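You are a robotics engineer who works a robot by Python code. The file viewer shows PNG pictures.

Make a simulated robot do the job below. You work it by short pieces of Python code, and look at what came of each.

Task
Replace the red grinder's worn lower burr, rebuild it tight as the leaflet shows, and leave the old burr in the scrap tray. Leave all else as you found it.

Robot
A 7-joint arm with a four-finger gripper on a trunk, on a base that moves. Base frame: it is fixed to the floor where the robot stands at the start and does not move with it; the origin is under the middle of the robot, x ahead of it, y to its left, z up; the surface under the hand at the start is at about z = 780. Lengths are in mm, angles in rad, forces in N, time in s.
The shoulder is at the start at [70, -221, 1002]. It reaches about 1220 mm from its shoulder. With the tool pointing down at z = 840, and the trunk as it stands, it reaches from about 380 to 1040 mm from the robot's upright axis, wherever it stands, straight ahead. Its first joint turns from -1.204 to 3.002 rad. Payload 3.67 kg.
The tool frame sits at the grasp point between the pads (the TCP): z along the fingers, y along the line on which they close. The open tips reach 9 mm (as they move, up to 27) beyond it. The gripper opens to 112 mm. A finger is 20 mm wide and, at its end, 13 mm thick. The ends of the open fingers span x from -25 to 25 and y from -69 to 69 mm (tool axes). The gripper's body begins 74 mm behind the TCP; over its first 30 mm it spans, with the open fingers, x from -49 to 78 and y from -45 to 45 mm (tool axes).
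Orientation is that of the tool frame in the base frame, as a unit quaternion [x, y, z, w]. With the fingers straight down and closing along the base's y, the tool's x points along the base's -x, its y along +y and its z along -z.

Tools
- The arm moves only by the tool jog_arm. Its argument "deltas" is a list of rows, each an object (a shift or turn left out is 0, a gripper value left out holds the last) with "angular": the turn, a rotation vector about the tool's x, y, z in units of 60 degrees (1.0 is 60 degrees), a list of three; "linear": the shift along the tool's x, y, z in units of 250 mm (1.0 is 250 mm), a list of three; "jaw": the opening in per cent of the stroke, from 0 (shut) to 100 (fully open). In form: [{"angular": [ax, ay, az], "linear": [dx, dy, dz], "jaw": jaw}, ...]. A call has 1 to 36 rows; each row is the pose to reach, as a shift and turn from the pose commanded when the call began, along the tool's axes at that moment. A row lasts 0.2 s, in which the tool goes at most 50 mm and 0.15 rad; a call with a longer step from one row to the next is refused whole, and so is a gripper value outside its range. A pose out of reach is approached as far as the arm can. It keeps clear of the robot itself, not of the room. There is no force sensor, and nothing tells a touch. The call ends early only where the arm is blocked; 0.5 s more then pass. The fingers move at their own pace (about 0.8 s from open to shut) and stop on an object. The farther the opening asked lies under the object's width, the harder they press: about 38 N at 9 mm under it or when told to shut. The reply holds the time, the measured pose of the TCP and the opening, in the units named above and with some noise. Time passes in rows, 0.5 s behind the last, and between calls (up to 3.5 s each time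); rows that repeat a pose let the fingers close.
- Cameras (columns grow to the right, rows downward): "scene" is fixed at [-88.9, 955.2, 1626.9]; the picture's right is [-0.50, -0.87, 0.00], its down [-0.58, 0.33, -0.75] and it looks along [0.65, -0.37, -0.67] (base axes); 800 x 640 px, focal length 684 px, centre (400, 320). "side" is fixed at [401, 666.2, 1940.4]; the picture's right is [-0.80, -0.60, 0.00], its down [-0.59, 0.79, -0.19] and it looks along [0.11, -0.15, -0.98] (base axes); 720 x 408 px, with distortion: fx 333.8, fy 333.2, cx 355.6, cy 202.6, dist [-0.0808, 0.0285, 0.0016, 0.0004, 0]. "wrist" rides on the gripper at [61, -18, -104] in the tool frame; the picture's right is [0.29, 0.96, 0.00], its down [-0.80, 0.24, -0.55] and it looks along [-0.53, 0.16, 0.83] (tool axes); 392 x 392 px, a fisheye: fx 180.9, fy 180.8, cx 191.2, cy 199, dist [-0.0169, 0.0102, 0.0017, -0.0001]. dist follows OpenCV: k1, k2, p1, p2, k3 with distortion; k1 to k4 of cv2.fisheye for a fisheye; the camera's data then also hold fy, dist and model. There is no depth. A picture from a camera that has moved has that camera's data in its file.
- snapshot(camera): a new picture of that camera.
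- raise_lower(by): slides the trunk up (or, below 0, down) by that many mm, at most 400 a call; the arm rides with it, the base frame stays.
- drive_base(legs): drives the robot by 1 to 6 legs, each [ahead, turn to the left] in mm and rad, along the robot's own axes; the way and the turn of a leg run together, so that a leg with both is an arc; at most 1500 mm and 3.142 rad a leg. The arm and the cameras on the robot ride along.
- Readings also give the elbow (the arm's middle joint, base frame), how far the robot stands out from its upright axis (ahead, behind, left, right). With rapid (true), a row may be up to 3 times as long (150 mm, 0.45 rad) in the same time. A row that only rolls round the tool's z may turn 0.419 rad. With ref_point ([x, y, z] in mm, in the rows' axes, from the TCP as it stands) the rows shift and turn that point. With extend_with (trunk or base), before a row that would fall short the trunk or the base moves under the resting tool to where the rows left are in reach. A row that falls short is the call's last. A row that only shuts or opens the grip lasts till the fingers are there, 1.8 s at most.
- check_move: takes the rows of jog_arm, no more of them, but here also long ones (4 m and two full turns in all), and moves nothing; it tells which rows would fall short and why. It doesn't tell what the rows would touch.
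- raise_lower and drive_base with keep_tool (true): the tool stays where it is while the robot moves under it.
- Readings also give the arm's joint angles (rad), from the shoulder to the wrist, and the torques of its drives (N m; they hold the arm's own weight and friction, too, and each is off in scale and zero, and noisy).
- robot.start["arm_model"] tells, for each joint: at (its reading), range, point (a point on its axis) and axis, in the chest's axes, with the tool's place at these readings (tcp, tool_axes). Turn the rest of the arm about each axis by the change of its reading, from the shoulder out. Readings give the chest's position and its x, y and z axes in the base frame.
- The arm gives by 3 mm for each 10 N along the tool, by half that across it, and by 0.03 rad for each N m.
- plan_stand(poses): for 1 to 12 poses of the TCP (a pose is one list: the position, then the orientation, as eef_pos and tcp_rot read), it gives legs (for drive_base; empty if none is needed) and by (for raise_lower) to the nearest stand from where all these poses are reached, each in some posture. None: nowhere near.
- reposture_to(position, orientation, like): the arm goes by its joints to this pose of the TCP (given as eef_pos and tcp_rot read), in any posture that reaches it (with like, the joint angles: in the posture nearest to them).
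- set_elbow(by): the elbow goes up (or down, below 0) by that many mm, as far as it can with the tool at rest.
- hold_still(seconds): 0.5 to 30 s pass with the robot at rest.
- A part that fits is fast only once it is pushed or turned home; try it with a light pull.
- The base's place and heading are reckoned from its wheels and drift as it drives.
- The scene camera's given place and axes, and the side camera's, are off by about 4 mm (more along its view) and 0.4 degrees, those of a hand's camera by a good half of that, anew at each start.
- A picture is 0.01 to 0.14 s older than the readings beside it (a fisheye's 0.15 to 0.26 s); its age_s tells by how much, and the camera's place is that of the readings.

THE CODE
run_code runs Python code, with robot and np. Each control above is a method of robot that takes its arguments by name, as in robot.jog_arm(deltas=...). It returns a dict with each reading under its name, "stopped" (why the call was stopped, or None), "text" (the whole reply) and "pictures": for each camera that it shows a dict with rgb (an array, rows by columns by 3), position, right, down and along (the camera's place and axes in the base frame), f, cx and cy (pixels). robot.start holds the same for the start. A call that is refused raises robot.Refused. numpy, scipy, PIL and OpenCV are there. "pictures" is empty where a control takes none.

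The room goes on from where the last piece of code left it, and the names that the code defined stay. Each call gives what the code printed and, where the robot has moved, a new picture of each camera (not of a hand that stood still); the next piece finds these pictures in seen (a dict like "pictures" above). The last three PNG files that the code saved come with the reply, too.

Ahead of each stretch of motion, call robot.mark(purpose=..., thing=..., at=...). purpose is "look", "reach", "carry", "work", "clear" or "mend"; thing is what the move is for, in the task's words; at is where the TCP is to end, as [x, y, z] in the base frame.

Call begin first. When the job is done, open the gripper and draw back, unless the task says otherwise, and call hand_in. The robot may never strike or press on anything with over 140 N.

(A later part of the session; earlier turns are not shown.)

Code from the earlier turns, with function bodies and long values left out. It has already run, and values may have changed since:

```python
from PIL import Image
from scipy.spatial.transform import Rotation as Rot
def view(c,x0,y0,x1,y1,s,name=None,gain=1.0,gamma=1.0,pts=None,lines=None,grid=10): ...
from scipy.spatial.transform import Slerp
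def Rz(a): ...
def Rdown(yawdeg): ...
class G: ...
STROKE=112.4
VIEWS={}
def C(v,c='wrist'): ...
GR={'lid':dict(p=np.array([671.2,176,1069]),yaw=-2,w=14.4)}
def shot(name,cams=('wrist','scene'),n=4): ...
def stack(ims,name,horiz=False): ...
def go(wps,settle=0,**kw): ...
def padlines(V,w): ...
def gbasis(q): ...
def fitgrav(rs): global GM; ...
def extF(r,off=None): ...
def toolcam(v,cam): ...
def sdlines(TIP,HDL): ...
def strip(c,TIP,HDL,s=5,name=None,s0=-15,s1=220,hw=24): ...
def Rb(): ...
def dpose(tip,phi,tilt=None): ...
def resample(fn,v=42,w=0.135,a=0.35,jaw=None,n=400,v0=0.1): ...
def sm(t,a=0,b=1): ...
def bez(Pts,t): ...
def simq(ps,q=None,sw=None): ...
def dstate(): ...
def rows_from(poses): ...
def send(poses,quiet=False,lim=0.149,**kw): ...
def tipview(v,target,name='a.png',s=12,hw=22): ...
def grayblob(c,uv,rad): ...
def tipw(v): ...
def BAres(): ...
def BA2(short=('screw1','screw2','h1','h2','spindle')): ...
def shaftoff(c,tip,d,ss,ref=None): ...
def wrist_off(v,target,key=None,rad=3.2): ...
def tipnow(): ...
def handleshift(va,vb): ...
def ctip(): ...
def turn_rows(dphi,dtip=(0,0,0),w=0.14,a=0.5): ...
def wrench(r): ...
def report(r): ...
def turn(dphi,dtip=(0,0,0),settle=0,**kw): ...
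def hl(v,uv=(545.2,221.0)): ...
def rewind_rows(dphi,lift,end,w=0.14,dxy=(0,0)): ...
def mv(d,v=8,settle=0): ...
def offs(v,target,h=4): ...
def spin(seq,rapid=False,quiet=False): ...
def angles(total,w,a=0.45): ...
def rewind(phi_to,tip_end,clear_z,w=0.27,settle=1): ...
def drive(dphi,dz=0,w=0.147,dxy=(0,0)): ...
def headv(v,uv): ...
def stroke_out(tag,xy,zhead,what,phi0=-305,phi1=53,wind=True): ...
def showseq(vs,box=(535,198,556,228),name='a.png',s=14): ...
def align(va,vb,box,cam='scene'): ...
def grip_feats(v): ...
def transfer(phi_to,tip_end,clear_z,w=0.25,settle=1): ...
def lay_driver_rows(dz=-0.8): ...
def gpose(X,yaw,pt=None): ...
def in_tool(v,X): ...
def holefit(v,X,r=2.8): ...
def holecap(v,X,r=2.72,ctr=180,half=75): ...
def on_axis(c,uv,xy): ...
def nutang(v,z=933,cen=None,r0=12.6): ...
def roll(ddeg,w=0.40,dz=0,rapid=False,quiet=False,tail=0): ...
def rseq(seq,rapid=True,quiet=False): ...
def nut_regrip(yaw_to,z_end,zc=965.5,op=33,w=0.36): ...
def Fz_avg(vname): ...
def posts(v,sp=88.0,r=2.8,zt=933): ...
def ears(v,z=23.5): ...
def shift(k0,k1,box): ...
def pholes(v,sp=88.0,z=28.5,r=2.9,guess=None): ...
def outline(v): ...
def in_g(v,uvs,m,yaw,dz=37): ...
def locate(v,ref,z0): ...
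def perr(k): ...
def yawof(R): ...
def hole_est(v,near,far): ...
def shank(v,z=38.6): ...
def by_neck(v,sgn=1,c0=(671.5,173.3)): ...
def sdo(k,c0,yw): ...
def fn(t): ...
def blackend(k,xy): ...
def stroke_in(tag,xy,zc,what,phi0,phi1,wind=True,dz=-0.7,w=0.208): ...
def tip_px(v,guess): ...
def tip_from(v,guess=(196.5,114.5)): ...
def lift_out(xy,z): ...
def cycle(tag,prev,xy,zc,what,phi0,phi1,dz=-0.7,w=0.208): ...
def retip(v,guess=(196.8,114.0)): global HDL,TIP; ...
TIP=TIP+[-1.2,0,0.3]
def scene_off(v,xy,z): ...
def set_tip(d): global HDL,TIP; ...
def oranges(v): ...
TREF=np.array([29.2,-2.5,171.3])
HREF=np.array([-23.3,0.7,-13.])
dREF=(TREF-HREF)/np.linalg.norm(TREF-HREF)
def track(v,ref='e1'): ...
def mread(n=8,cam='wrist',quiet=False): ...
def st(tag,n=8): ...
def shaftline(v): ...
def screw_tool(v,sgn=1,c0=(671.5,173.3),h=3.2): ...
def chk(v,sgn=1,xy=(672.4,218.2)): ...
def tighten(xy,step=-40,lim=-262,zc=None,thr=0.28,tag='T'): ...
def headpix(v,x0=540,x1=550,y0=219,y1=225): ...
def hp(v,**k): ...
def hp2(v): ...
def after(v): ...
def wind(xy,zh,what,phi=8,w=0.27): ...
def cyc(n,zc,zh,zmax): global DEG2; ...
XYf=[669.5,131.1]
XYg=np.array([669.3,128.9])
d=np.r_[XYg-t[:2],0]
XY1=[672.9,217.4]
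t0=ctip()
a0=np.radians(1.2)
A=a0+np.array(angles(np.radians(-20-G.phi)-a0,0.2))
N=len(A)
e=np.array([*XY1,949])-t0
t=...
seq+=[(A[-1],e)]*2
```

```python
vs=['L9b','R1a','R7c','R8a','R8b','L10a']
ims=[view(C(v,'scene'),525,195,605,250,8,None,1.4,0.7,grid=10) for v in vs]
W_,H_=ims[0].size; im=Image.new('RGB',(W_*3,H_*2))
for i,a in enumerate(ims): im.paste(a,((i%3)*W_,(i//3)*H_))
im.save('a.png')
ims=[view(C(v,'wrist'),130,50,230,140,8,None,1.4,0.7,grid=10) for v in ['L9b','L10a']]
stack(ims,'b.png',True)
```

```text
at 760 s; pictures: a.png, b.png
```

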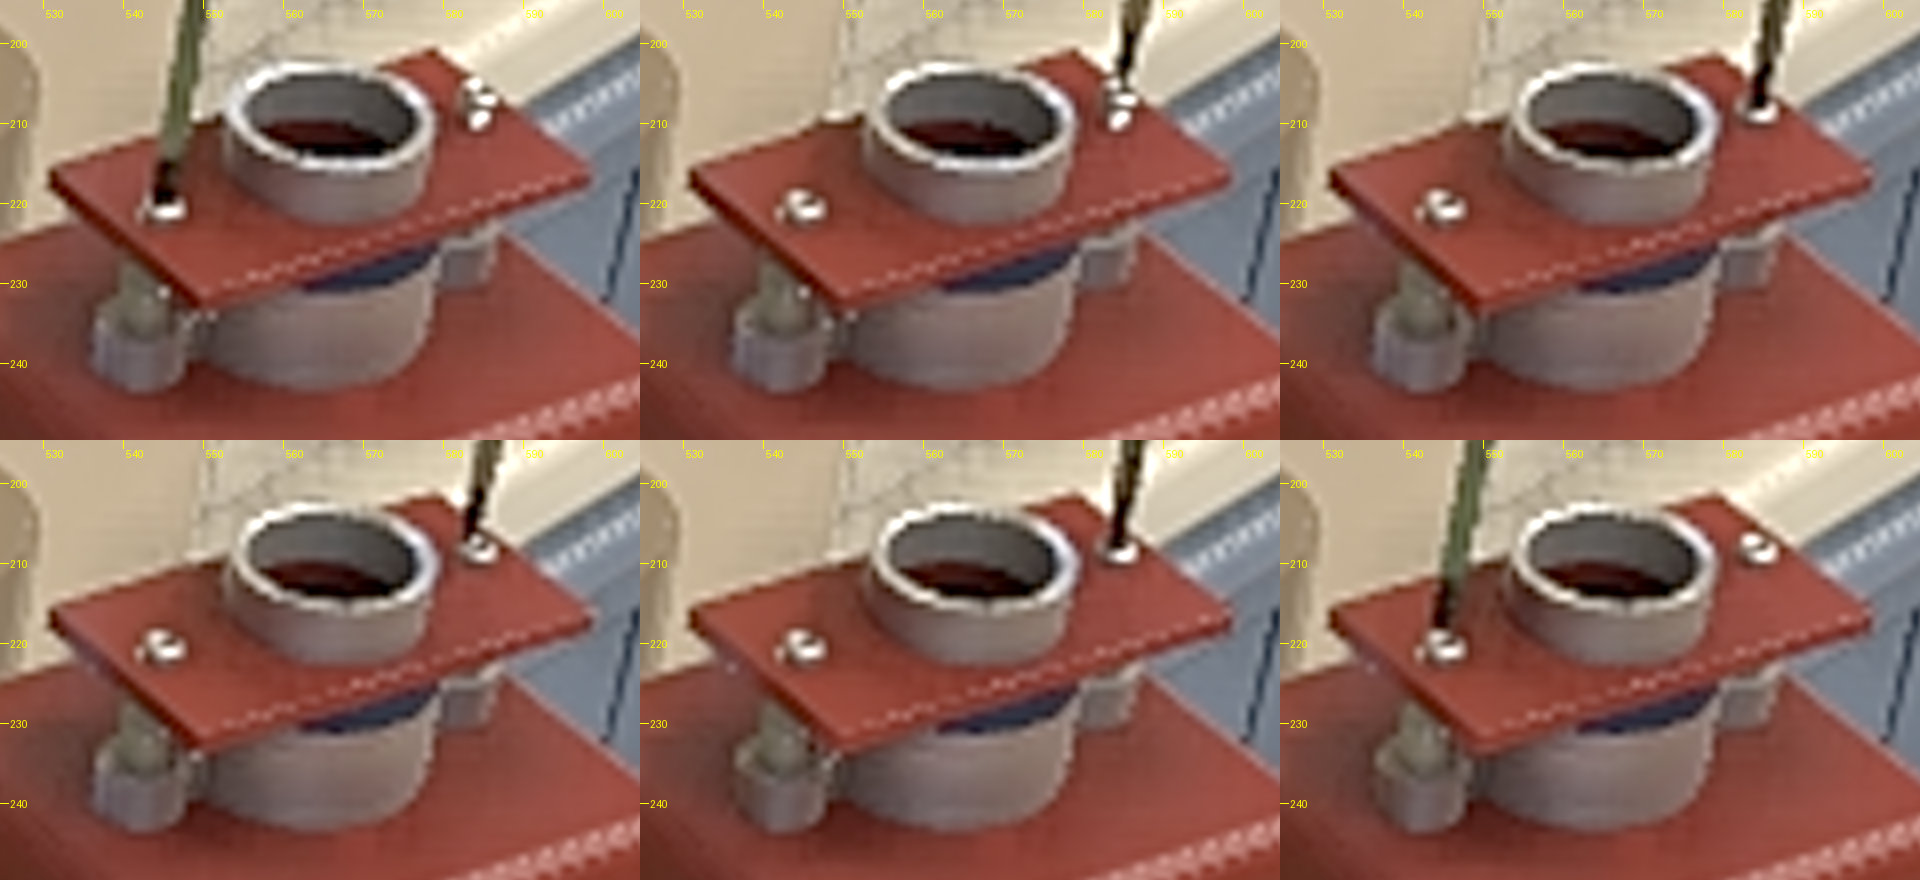

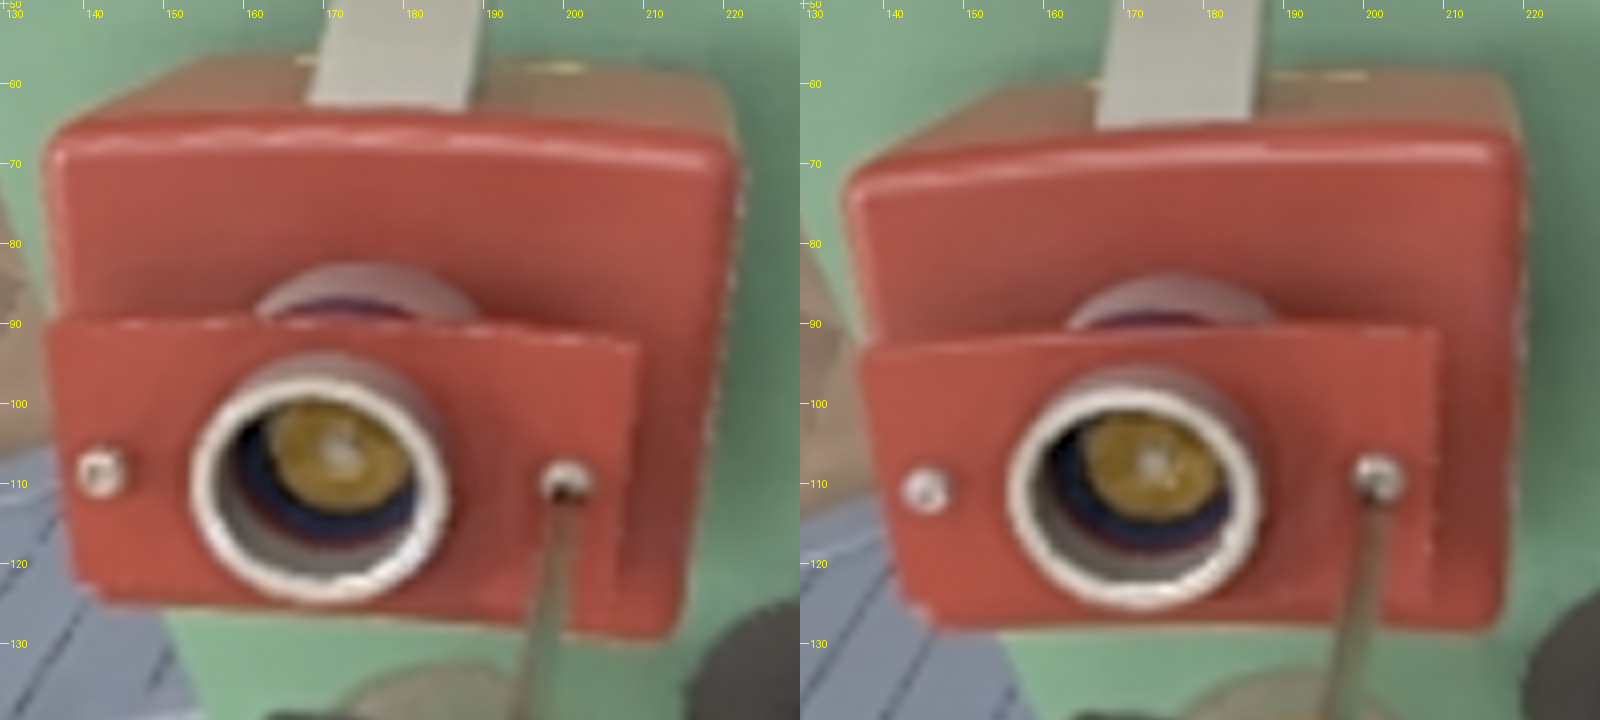

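```python
def sdiff(a,b,box=(528,196,602,248)):
    A=np.asarray(VIEWS[a]['scene']['rgb'],float)[box[1]:box[3],box[0]:box[2]]; B=np.asarray(VIEWS[b]['scene']['rgb'],float)[box[1]:box[3],box[0]:box[2]]
    B=B*A.mean()/B.mean(); return Image.fromarray(np.clip(128+2*(A-B),0,255).astype(np.uint8)).resize((A.shape[1]*8,A.shape[0]*8),Image.NEAREST)
prs=[('L9b','s1a'),('R7c','s1a'),('L10a','s1a'),('R8a','R7c'),('R8b','R8a'),('L10a','s2h')]
ims=[sdiff(*p) for p in prs]; W_,H_=ims[0].size; im=Image.new('RGB',(W_*3,H_*2))
for i,a in enumerate(ims): im.paste(a,((i%3)*W_,(i//3)*H_))
im.save('a.png')
```

```text
at 760 s; pictures: a.png
```

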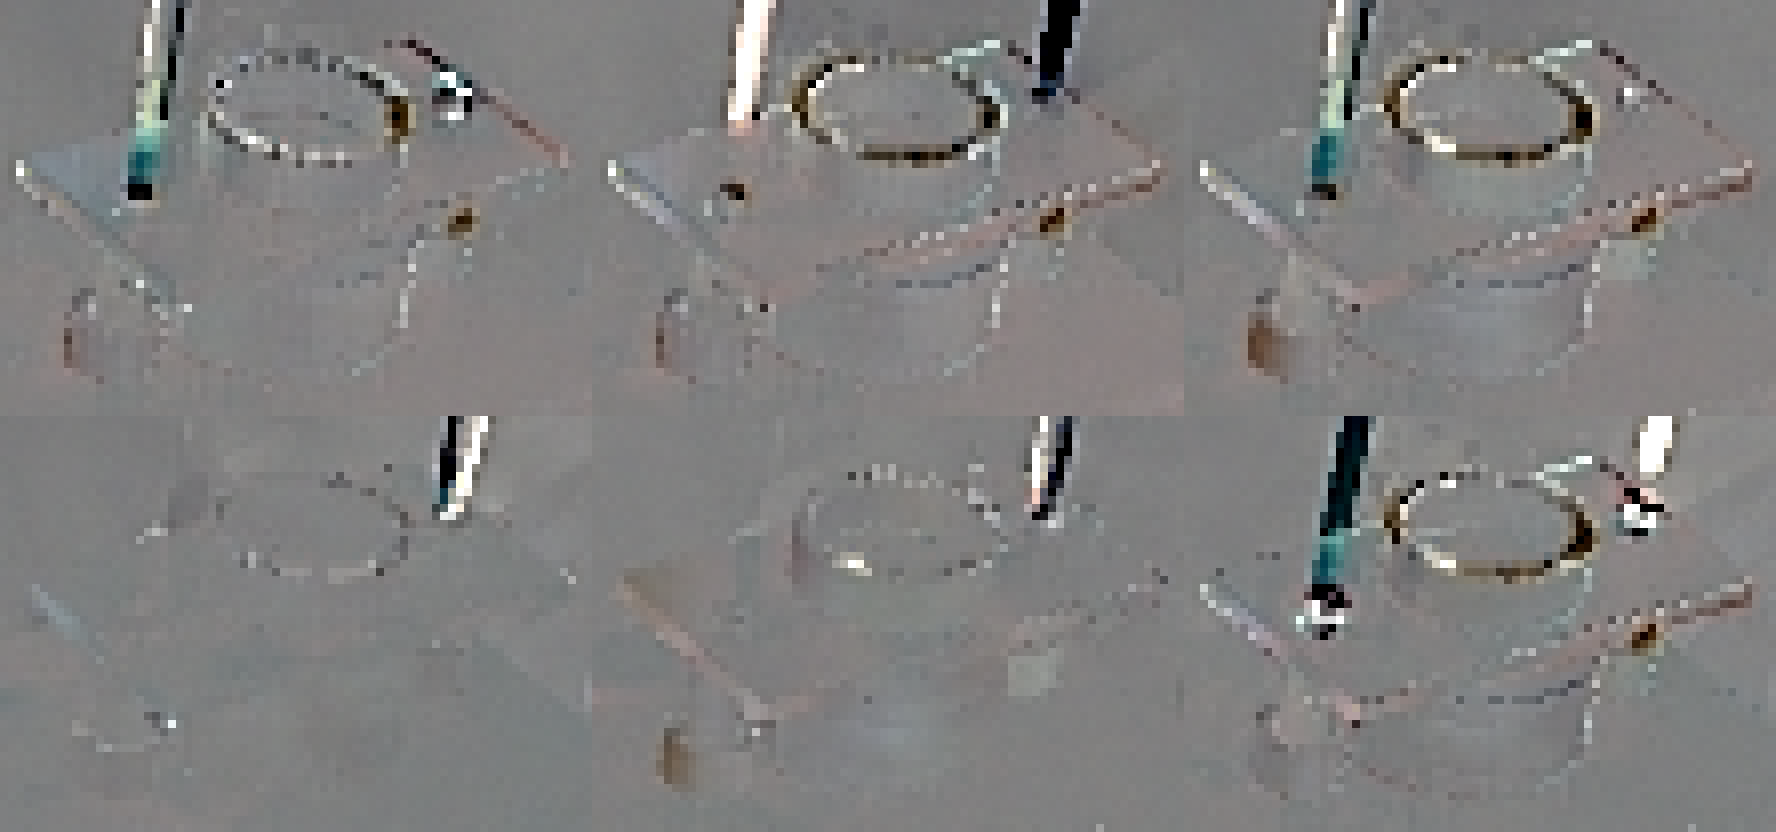

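```python
XY1=[672.9,217.7]
robot.mark(purpose='work',thing='tighten the left cross screw to its stop',at=dpose([*XY1,933.5],-100)[0].tolist())
t=ctip(); d=np.r_[np.array(XY1)-t[:2],0]; A=angles(np.radians(-60),0.147)
seq=[(0,d+[0,0,-3]),(0,d+[0,0,-7]),(0,d+[0,0,-10])]
for th in A:
    f=th/A[-1]; seq.append((th,d+[0,0,-10-5.5*sm(f,0.1,0.8)]))
r=spin(seq,quiet=True)
tp,W_,e=st('L10b'); hp('L10b')
i=0
while W_[3]<0.42 and tp[2]<945.6 and G.phi>-200:
    r=spin([(th,[0,0,0]) for th in angles(np.radians(-30),0.147)],quiet=True)
    tp,W_,e=st(f'L10c{i}'); hp(f'L10c{i}'); i+=1
showseq([k for k in VIEWS if k.startswith('L10')])
```

```text
L10b phi -80 cmd [672.9 217.7 933.5] tip [672.7 218.9 943.7] F [-1.6  0.3 23.7] Mz 0.65 tau7 0.74 rot [-8.4 -1.9 25.7] w 31.8
L10b   28  35  90  21  27  33  77  19 |  30  74  52 102 170 171 110  22 |  26  27  21  50  64  41  36  18 |  31  29  28  31  31  28  28  21
at 763 s; pictures: scene, wrist, side, a.png
```

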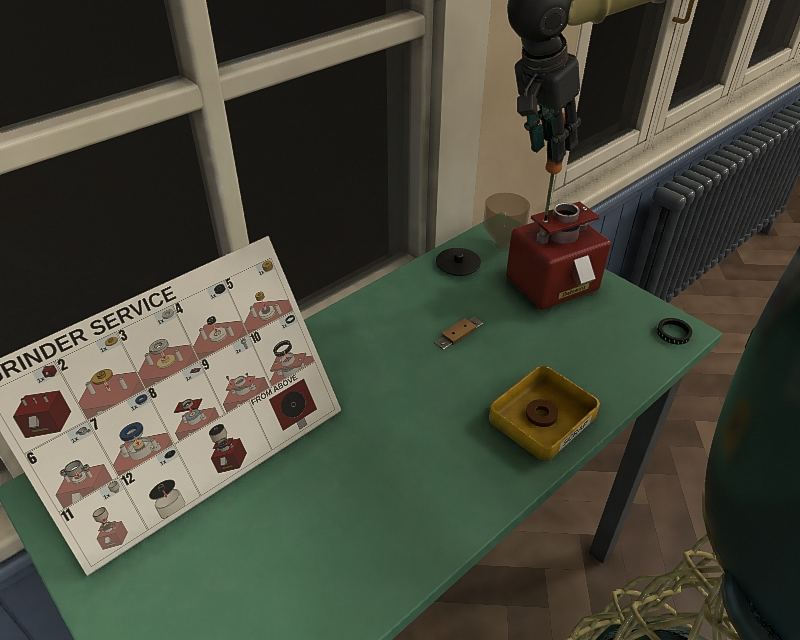

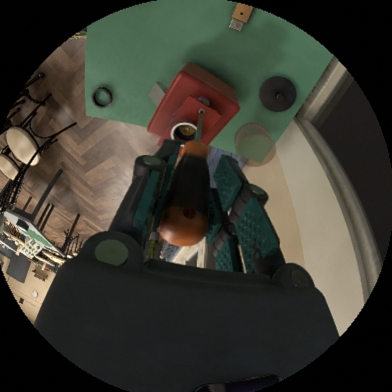

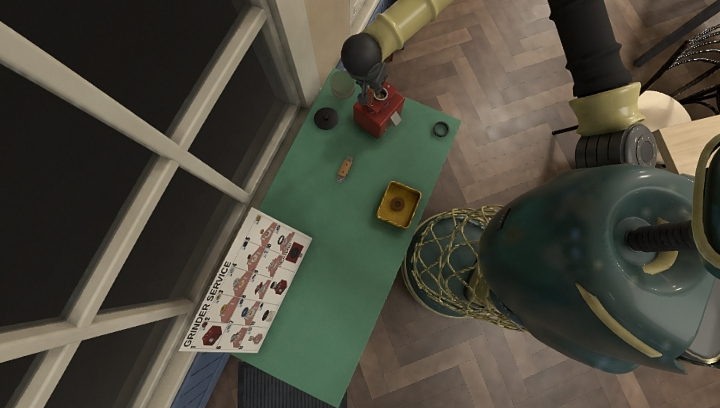

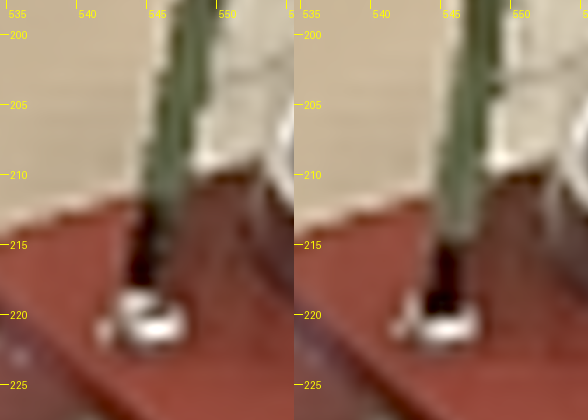

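```python
print(TREF,HREF,dREF); print(GR['sd'],GR['sd2'])
for v in ['e1','L10a','L10b']: print(v,track(v))
for k in ('sd','sd2'):
    p,R=GR[k]['p'],GR[k]['R']; print(k,'tip',p+R@TREF,'hdl',p+R@HREF,'finger corner',p+R@[-25,0,27],p+R@[-25,0,9],'body',p+R@[-49,0,-74],p+R@[-49,0,-104])
for k in ('ring','hopper','lid'): print(k,GR.get(k))
print(GR.keys())
```

```text
[ 29.2  -2.5 171.3] [-23.3   0.7 -13. ] [ 0.27 -0.02  0.96]
{'p': array([578.09, 564.33, 815.23]), 'R': array([[-0.34, -0.17, -0.93],
       [-0.06,  0.99, -0.16],
       [ 0.94,  0.  , -0.34]]), 'w': 33.8, 'park': array([578.29, 564.43, 812.63])} {'p': array([572.62, 567.94, 815.23]), 'R': array([[-0.33, -0.2 , -0.92],
       [-0.07,  0.98, -0.19],
       [ 0.94,  0.  , -0.34]])}
e1 (array([ 29.2,  -2.5, 171.3]), array([-23.3,   0.7, -13. ]))
L10a (array([ 38.96,   0.04, 168.56]), array([-16.77,  -1.  , -14.89]))
L10b (array([ 41.57,  -1.1 , 167.8 ]), array([-15.96,  -0.06, -15.11]))
sd tip [410.05 532.77 784.08] hdl [597.86 568.45 797.78] finger corner [561.52 561.47 782.5 ] [578.18 564.35 788.66] body [663.13 579.02 794.49] [690.91 583.82 804.75]
sd2 tip [405.73 530.83 784.08] hdl [592.25 572.72 797.78] finger corner [556.15 564.53 782.5 ] [572.72 567.96 788.66] body [657.13 585.44 794.49] [684.73 591.16 804.75]
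ring {'p': array([671.1, 174.7, 967.8]), 'yaw': -2, 'w': 56.2, 'park': array([450.3,  73. , 809.4])}
hopper {'p': array([ 671.3,  175.2, 1017.6]), 'yaw': -2, 'w': 88.4, 'park': array([828. , 178.7, 858.9])}
lid {'p': array([ 671.2,  174.7, 1068.6]), 'yaw': -2, 'w': 14.4, 'park': array([818. , 296.7, 816.4])}
dict_keys(['lid', 'hopper', 'ring', 'sd', 's1', 's2', 'plate', 'upper', 'chamber', 'nut', 'spacer', 'old', 'sd2'])
at 763 s; pictures: none, as the robot has not moved
```

```python
def lay_rows2():
    keep=(G.p.copy(),G.R.copy(),G.phi); t0=ctip(); R1=Rz(np.radians(1.3))@G.R
    pre=[(t0+[0,0,h]-R1@TIP,R1,G.jaw) for h in (7,17,29)]
    pF=GR['sd2']['p']+[0,0,-2.3]; RF=GR['sd2']['R']
    G.p,G.R=pre[-1][0],R1; _,phic,tiltc=dstate()
    G.p,G.R=pF,RF; _,phiF,tiltF=dstate(); G.p,G.R,G.phi=keep
    p0_=pre[-1][0]; pA=pF+[0,0,12]
    def fn(t):
        s=sm(t,0.25,0.97); R=dpose([0,0,0],phic+(phiF-phic)*sm(t,0.02,0.85),tiltF*s+tiltc*(1-s))[1]
        return bez([p0_,p0_+[0,0,70],[635,430,1190],pA+[0,-10,200],pA],t),R
    ps=pre+resample(fn,v0=0.35)+[(pF+[0,0,h],RF,G.jaw) for h in(7,3,0)]
    return ps
ps=lay_rows2(); Q=simq(ps)
for (p,R,j),q in zip(ps,Q): print(p.round(0),'tip',(p+R@TIP).round(0),'wrist',(p+R@[0,0,-250]).round(0),q.round(2))
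print(len(ps)); rr=robot.check_move(deltas=rows_from(ps)); print(rr['text'])
```

```text
[ 668.  235. 1112.] tip [673. 218. 940.] wrist [ 653.  316. 1348.] [ 2.01  0.71  1.18  1.99  1.7   1.66 -0.44]
[ 668.  235. 1122.] tip [673. 218. 950.] wrist [ 653.  316. 1358.] [ 2.02  0.71  1.18  1.98  1.71  1.67 -0.44]
[ 668.  235. 1134.] tip [673. 218. 962.] wrist [ 653.  316. 1370.] [ 2.03  0.71  1.19  1.98  1.73  1.68 -0.45]
[ 666.  243. 1154.] tip [672. 225. 982.] wrist [ 650.  323. 1390.] [ 2.06  0.7   1.2   1.97  1.75  1.69 -0.48]
[ 662.  265. 1166.] tip [670. 248. 995.] wrist [ 636.  343. 1402.] [ 2.06  0.67  1.23  1.98  1.74  1.69 -0.55]
[ 657.  289. 1169.] tip [667. 273. 998.] wrist [ 621.  363. 1405.] [ 2.05  0.64  1.25  1.99  1.72  1.68 -0.63]
[ 652.  312. 1167.] tip [661. 296. 996.] wrist [ 610.  382. 1404.] [ 2.04  0.61  1.27  1.99  1.71  1.67 -0.73]
[ 646.  333. 1163.] tip [649. 317. 991.] wrist [ 609.  399. 1401.] [ 2.02  0.57  1.29  1.98  1.73  1.66 -0.83]
[ 642.  352. 1156.] tip [633. 336. 985.] wrist [ 614.  416. 1397.] [ 2.01  0.54  1.3   1.95  1.77  1.65 -0.95]
[ 637.  370. 1149.] tip [616. 353. 978.] wrist [ 622.  431. 1391.] [ 1.99  0.51  1.3   1.92  1.81  1.64 -1.06]
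[ 632.  387. 1140.] tip [598. 369. 972.] wrist [ 634.  446. 1383.] [ 1.97  0.48  1.3   1.88  1.87  1.63 -1.17]
[ 627.  404. 1130.] tip [579. 384. 966.] wrist [ 648.  460. 1373.] [ 1.95  0.45  1.3   1.84  1.93  1.63 -1.29]
[ 623.  420. 1119.] tip [559. 398. 960.] wrist [ 663.  474. 1360.] [ 1.92  0.42  1.3   1.8   1.99  1.62 -1.4 ]
[ 618.  435. 1107.] tip [540. 412. 955.] wrist [ 680.  487. 1343.] [ 1.89  0.39  1.29  1.75  2.06  1.62 -1.51]
[ 613.  450. 1093.] tip [520. 426. 950.] wrist [ 698.  500. 1323.] [ 1.86  0.36  1.28  1.7   2.13  1.63 -1.62]
[ 609.  465. 1078.] tip [501. 439. 946.] wrist [ 716.  514. 1299.] [ 1.83  0.33  1.27  1.64  2.21  1.64 -1.72]
[ 604.  480. 1062.] tip [483. 453. 942.] wrist [ 735.  527. 1269.] [ 1.79  0.29  1.26  1.58  2.28  1.66 -1.82]
[ 599.  494. 1043.] tip [465. 466. 937.] wrist [ 752.  540. 1235.] [ 1.75  0.26  1.25  1.52  2.36  1.68 -1.91]
[ 594.  509. 1021.] tip [449. 480. 932.] wrist [ 768.  554. 1194.] [ 1.7   0.22  1.23  1.45  2.43  1.7  -2.  ]
[588. 524. 994.] tip [434. 494. 923.] wrist [ 783.  568. 1145.] [ 1.64  0.17  1.21  1.37  2.51  1.74 -2.08]
[583. 539. 960.] tip [420. 509. 909.] wrist [ 795.  584. 1085.] [ 1.57  0.12  1.19  1.27  2.57  1.79 -2.15]
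[578. 552. 921.] tip [411. 521. 887.] wrist [ 801.  599. 1024.] [ 1.5   0.06  1.16  1.17  2.62  1.84 -2.19]
[574. 561. 881.] tip [406. 530. 858.] wrist [803. 609. 970.] [ 1.43  0.02  1.14  1.07  2.63  1.88 -2.22]
[573. 566. 846.] tip [405. 535. 825.] wrist [803. 614. 932.] [ 1.38 -0.02  1.12  1.    2.61  1.89 -2.26]
[573. 568. 825.] tip [404. 536. 804.] wrist [803. 616. 910.] [ 1.36 -0.04  1.11  0.95  2.6   1.89 -2.28]
[573. 568. 820.] tip [404. 536. 799.] wrist [803. 616. 905.] [ 1.35 -0.04  1.11  0.94  2.59  1.9  -2.29]
[573. 568. 816.] tip [404. 536. 795.] wrist [803. 616. 901.] [ 1.34 -0.04  1.1   0.94  2.59  1.9  -2.29]
[573. 568. 813.] tip [404. 536. 792.] wrist [803. 616. 898.] [ 1.34 -0.04  1.1   0.93  2.59  1.9  -2.3 ]
28
every row is in reach
at 763 s; pictures: scene, wrist, side
```

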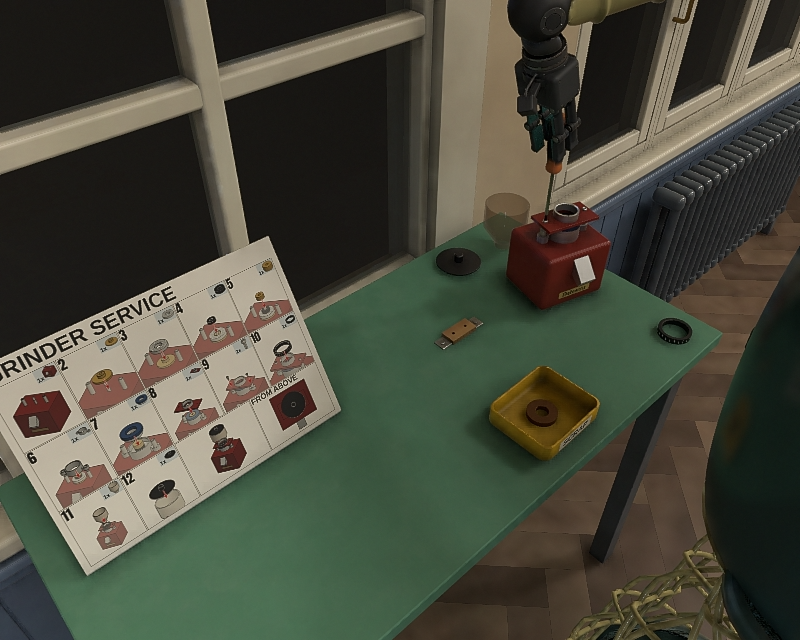

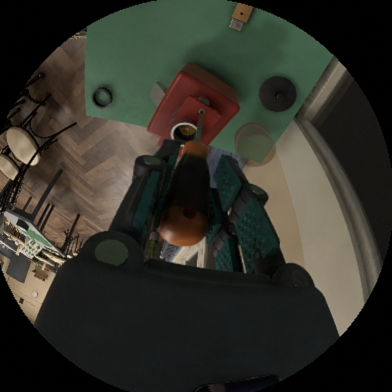

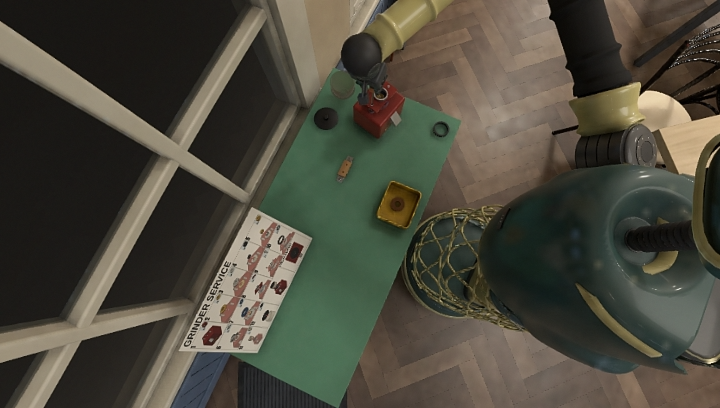

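```python
robot.mark(purpose='carry',thing='screwdriver back to its place on the table',at=ps[-1][0].tolist())
r=send(ps)
shot('lay2',cams=('wrist','scene','side'),n=3)
view(C('lay2','scene'),270,280,480,440,5,'a.png',1.3,0.8,grid=20)
```

```text
t 768.6  cmd [404.26 536.12 792.06] meas [403.3  537.81 792.49] rot [ 4. -1. -2.] w 31.8 F [ 1.7  0.6 -0. ] Mz 0.09 
      q [1.21, 0.002, 1.393, 0.935, 2.347, 1.986, -2.169] elbow [556.6, 215.0, 1064.1] 1250.7
at 769 s; pictures: scene, wrist, side, a.png
```

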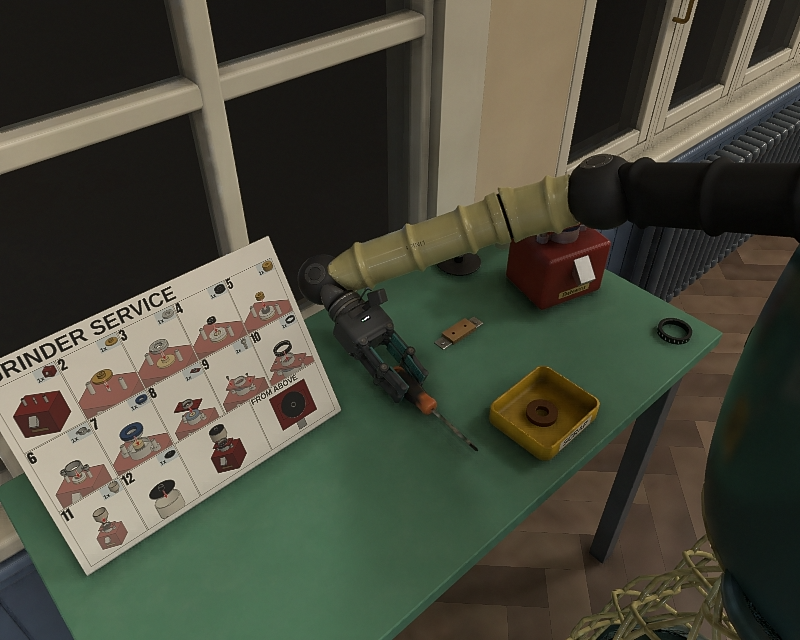

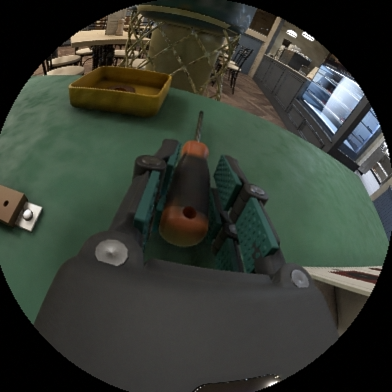

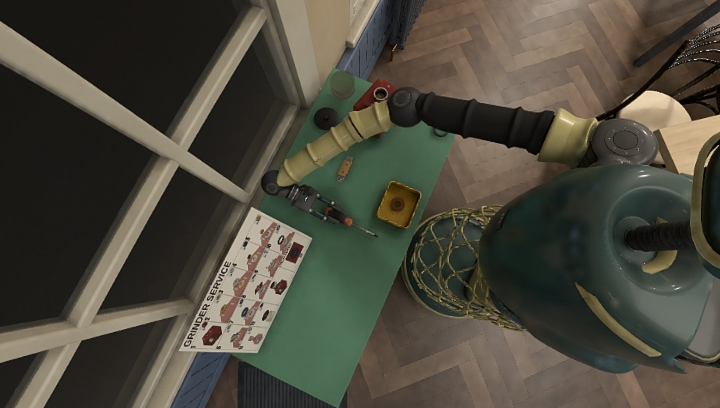

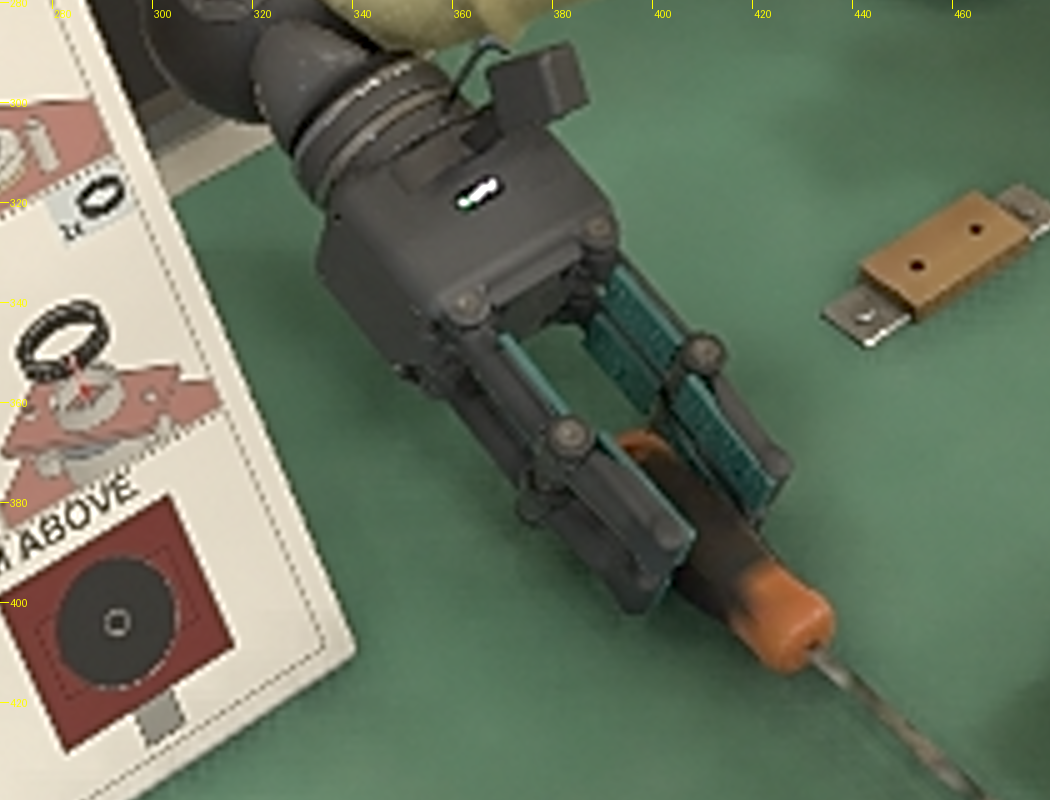

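```python
robot.mark(purpose='clear',thing='let go of the screwdriver',at=(G.p+[0,0,-1]).tolist())
G.cp=np.array([0,0,25.])
p1=G.p+[0,0,-1.0]
r=send([(p1,G.R,G.jaw),(p1,G.R,28/STROKE*100),(p1,G.R,33/STROKE*100),(p1,G.R,38/STROKE*100),(p1,G.R,44/STROKE*100),(p1,G.R,50/STROKE*100)])
shot('lay3',cams=('wrist','scene','side'),n=3)
view(C('lay3','scene'),300,300,500,470,5,'a.png',1.3,0.8,grid=20)
```

```text
t 770.5  cmd [549.62 563.18 803.38] meas [549.5  564.36 804.11] rot [ 5. -1. -0.] w 50.0 F [1.3 0.2 0.3] Mz -0.09 
      q [1.21, 0.002, 1.393, 0.934, 2.346, 1.986, -2.173] elbow [554.6, 218.6, 1060.9] 1250.7
at 771 s; pictures: scene, wrist, side, a.png
```

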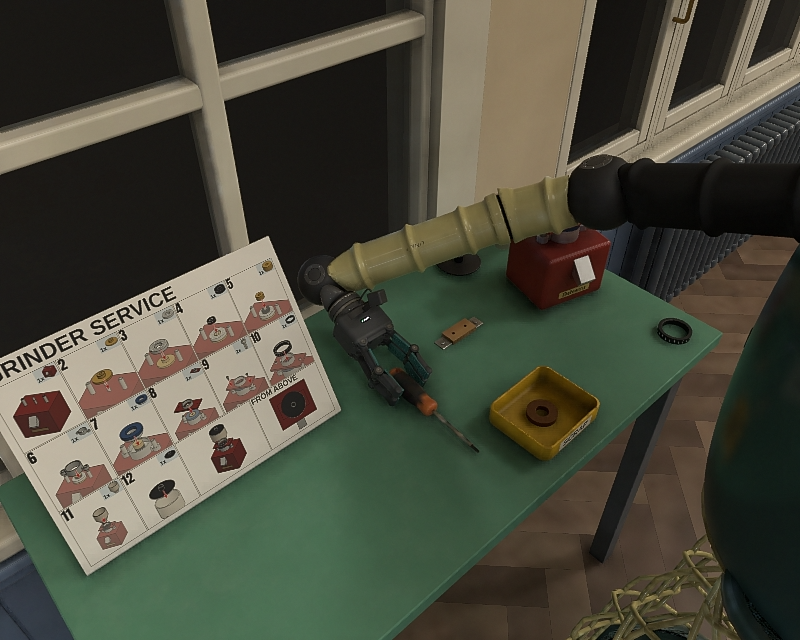

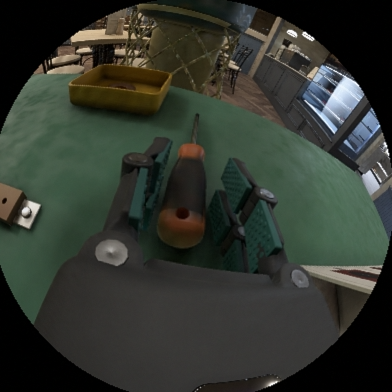

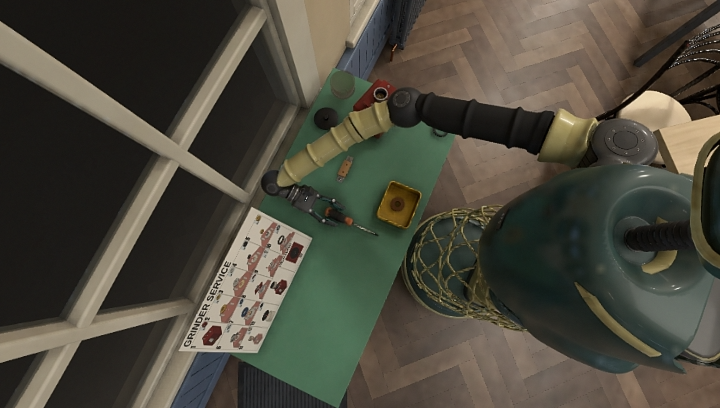

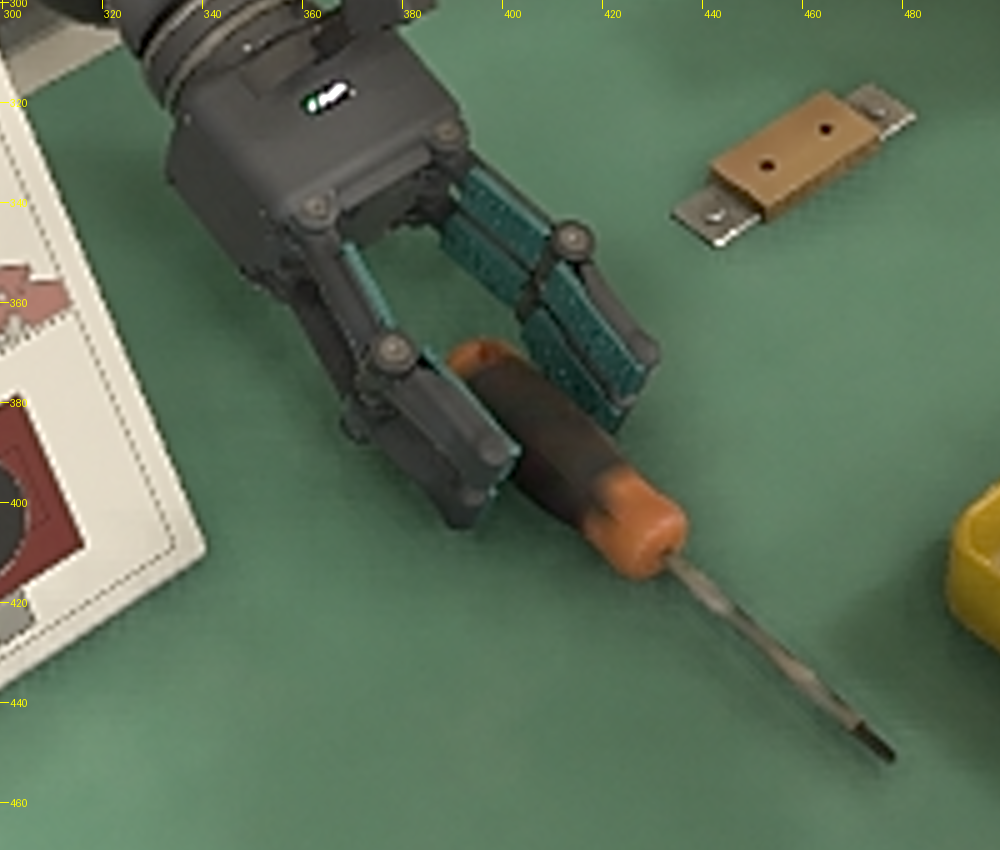

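```python
for k in VIEWS:
    if k.startswith(('ring','hop','lid')): print(k,VIEWS[k]['p'].round(1),VIEWS[k]['r']['gripper_width'],VIEWS[k]['r']['time_s'],[c for c in ('wrist','scene','side') if c in VIEWS[k]])
pk=GR['ring']['park']; p0_=G.p.copy(); R0_=G.R.copy(); RF=Rdown(-2); pH=pk+[0,0,45]
sl=Slerp([0,1],Rot.from_matrix(np.array([R0_,RF])))
fn=lambda t:(bez([p0_,p0_+[0,0,170],[500,400,1010],[452,100,990],pH],t),sl(sm(t,0.07,0.68)).as_matrix())
ps=resample(fn); N=len(ps); j0=G.jaw
ps=[(p,R,j0+(76/STROKE*100-j0)*sm((i+1)/N,0.3,0.7)) for i,(p,R,j) in enumerate(ps)]; ps+=[ps[-1]]
Q=simq(ps)
for (p,R,j),q in zip(ps,Q): print(p.round(0),'corner',(p+R@[-25,0,27]).round(0),'body',(p+R@[-49,0,-90]).round(0),'wrist',(p+R@[0,0,-250]).round(0),q.round(2))
print(robot.check_move(deltas=rows_from(ps))['text'])
```

```text
lid0 [ 667.   175.7 1107.6] 50.2 2.5 ['wrist', 'scene', 'side']
lid1 [ 671.2  174.7 1068.6] 31.8 3.6 ['wrist', 'scene']
lid2 [ 671.2  174.7 1093.6] 14.4 5.0 ['wrist', 'scene']
lid3 [818.  296.7 818.6] 13.6 8.5 ['wrist', 'scene']
lid4 [818.  296.7 818.6] 13.6 12.8 ['wrist', 'scene']
hop0 [ 671.7  174.7 1061.6] 111.0 17.0 ['wrist', 'scene']
hop1 [ 671.3  175.2 1017.6] 88.4 19.2 ['wrist', 'scene']
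hop2 [ 671.3  175.2 1025.6] 88.4 20.4 ['wrist', 'scene']
hop3 [ 671.3  175.2 1061.6] 88.4 21.4 ['wrist', 'scene']
hop4 [828.  178.7 860.1] 88.4 24.5 ['wrist', 'scene']
ring0 [671.5 175.2 991.6] 73.7 28.7 ['wrist', 'scene']
ring1 [671.1 174.7 966.5] 56.2 30.2 ['wrist', 'scene']
ring2 [671.1 174.7 972. ] 56.2 31.1 ['wrist', 'scene']
ring3 [452.  72. 809.] 56.2 34.3 ['wrist', 'scene']
[573. 568. 823.] corner [556. 564. 790.] body [672. 588. 808.] wrist [803. 615. 908.] [ 1.22  0.01  1.4   0.95  2.36  1.99 -2.15]
[571. 565. 847.] corner [555. 561. 814.] body [671. 585. 832.] wrist [801. 612. 933.] [ 1.24  0.03  1.41  1.01  2.38  1.98 -2.12]
[567. 553. 883.] corner [551. 550. 849.] body [667. 574. 870.] wrist [795. 600. 974.] [ 1.29  0.09  1.43  1.12  2.4   1.95 -2.06]
[559. 531. 915.] corner [547. 529. 880.] body [660. 550. 913.] wrist [ 777.  573. 1030.] [ 1.34  0.18  1.45  1.3   2.36  1.87 -1.98]
[551. 508. 934.] corner [543. 506. 898.] body [652. 524. 946.] wrist [ 753.  543. 1077.] [ 1.38  0.26  1.47  1.45  2.29  1.79 -1.91]
[543. 484. 948.] corner [540. 483. 911.] body [642. 498. 972.] wrist [ 726.  514. 1116.] [ 1.41  0.34  1.48  1.59  2.2   1.72 -1.85]
[536. 460. 958.] corner [538. 459. 921.] body [631. 471. 995.] wrist [ 696.  484. 1148.] [ 1.44  0.41  1.5   1.71  2.11  1.66 -1.78]
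[528. 434. 966.] corner [535. 433. 929.] body [ 618.  443. 1014.] wrist [ 664.  453. 1175.] [ 1.46  0.48  1.51  1.84  2.01  1.61 -1.72]
[520. 406. 971.] corner [531. 405. 936.] body [ 603.  412. 1031.] wrist [ 628.  419. 1196.] [ 1.48  0.55  1.52  1.96  1.9   1.58 -1.65]
[512. 375. 975.] corner [527. 374. 941.] body [ 587.  379. 1045.] wrist [ 591.  384. 1212.] [ 1.49  0.63  1.53  2.08  1.79  1.55 -1.58]
[503. 338. 976.] corner [522. 337. 945.] body [ 568.  339. 1055.] wrist [ 551.  343. 1222.] [ 1.49  0.72  1.53  2.2   1.66  1.54 -1.52]
[493. 299. 975.] corner [516. 298. 946.] body [ 550.  298. 1060.] wrist [ 515.  301. 1224.] [ 1.49  0.81  1.53  2.31  1.55  1.54 -1.49]
[484. 259. 970.] corner [509. 258. 943.] body [ 535.  258. 1059.] wrist [ 489.  260. 1220.] [ 1.47  0.91  1.53  2.39  1.46  1.54 -1.49]
[476. 220. 963.] corner [501. 219. 936.] body [ 525.  219. 1053.] wrist [ 476.  220. 1213.] [ 1.44  1.01  1.54  2.44  1.41  1.53 -1.54]
[468. 182. 952.] corner [493. 181. 925.] body [ 517.  180. 1042.] wrist [ 468.  182. 1202.] [ 1.38  1.11  1.56  2.47  1.38  1.53 -1.61]
[462. 145. 936.] corner [487. 145. 909.] body [ 511.  144. 1026.] wrist [ 462.  145. 1186.] [ 1.28  1.21  1.62  2.49  1.34  1.52 -1.68]
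[456. 112. 914.] corner [481. 111. 887.] body [ 505.  110. 1004.] wrist [ 456.  112. 1164.] [ 1.11  1.29  1.74  2.49  1.28  1.51 -1.77]
[452.  87. 887.] corner [477.  86. 860.] body [501.  85. 977.] wrist [ 452.   87. 1137.] [ 0.88  1.33  1.92  2.47  1.21  1.49 -1.84]
[451.  76. 865.] corner [476.  75. 838.] body [500.  74. 955.] wrist [ 451.   76. 1115.] [ 0.72  1.34  2.03  2.46  1.17  1.47 -1.88]
[450.  73. 854.] corner [475.  72. 827.] body [499.  71. 944.] wrist [ 450.   73. 1104.] [ 0.66  1.34  2.06  2.45  1.14  1.47 -1.89]
[450.  73. 854.] corner [475.  72. 827.] body [499.  71. 944.] wrist [ 450.   73. 1104.] [ 0.66  1.34  2.06  2.45  1.14  1.47 -1.89]
every row is in reach
at 771 s; pictures: scene, wrist, side
```

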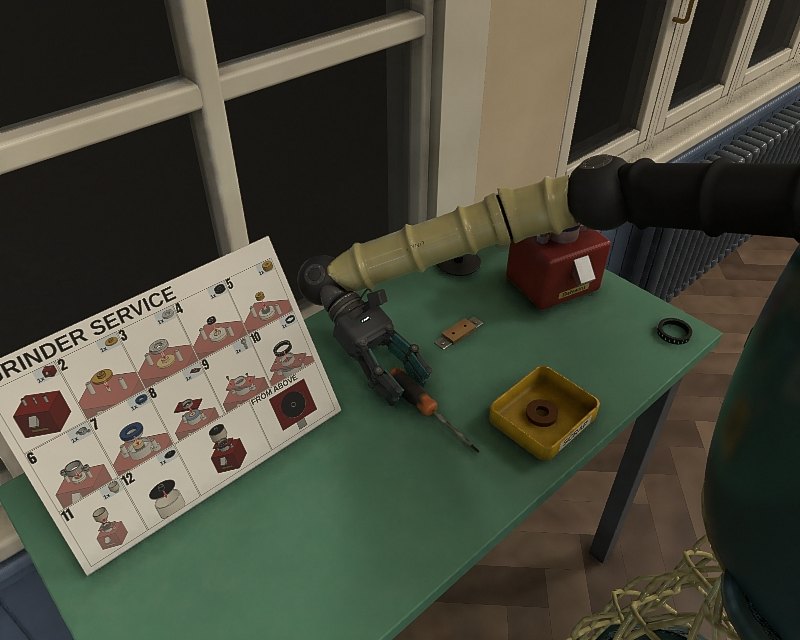

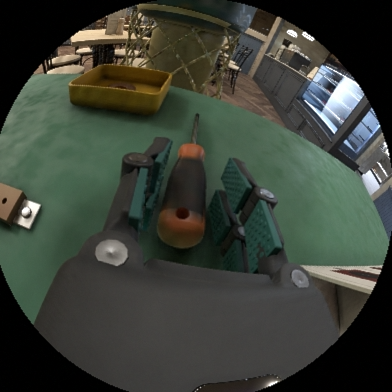

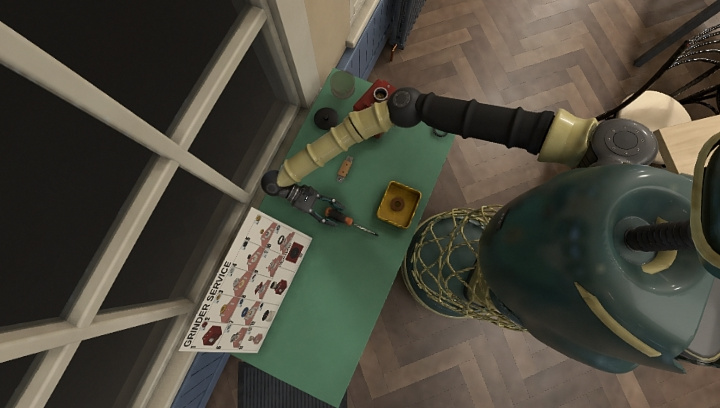

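```python
robot.mark(purpose='reach',thing='black ring',at=pH.tolist())
r=send(ps); G.yaw=-2
shot('rg0',n=4)
for k in ['ring1','ring2','ring3','rg0']:
    print(k,VIEWS[k]['pt'].round(1) if 'pt' in VIEWS[k] else None)
stack([view(C(k),110,90,270,250,4,None,1.5,0.7,grid=20) for k in ['ring0','ring1','ring3','rg0']],'a.png',True)
```

```text
t 775.0  cmd [450.3  73.  829.4] meas [450.59  72.45 828.7 ] rot [ 4. -2.  3.] w 74.8 F [ 0.   0.1 -2.3] Mz 0.07 
      q [1.569, 1.34, 1.082, 2.45, 1.178, 1.264, -1.796] elbow [297.8, -359.9, 1234.4] 1250.4
ring1 [670.3 175.2 968. ]
ring2 [671.4 175.4 972.5]
ring3 [451.   73.2 809. ]
rg0 [450.   72.3 853.2]
at 775 s; pictures: scene, wrist, side
```

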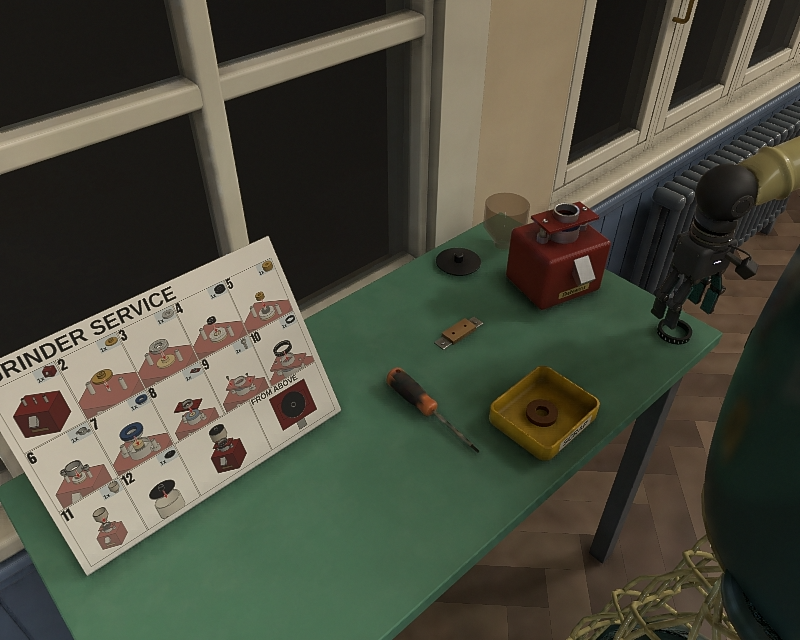

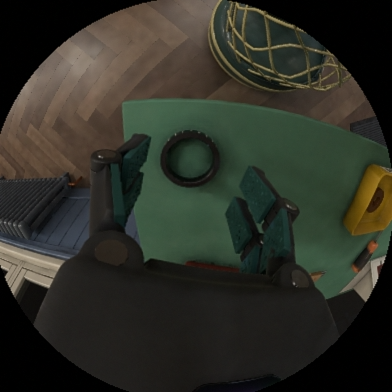

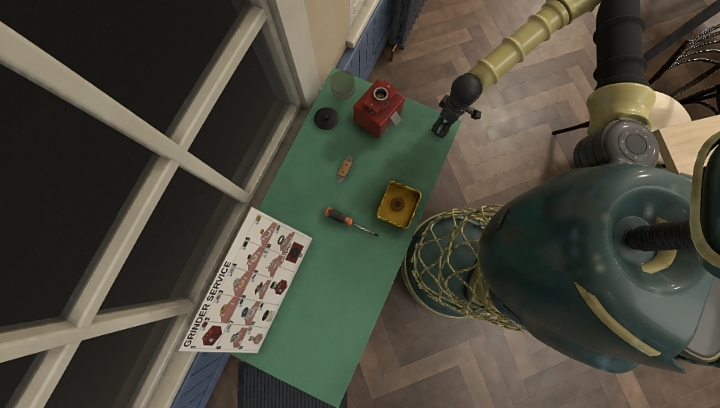

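```python
ims=[view(C(k),120,100,260,240,5,None,1.8,0.7,grid=20) for k in ['ring0','ring1','ring3','rg0']]
W_,H_=ims[0].size; im=Image.new('RGB',(W_*2,H_*2))
for i,a in enumerate(ims): im.paste(a,((i%2)*W_,(i//2)*H_))
im.save('c.png')
```

```text
at 775 s; pictures: c.png
```

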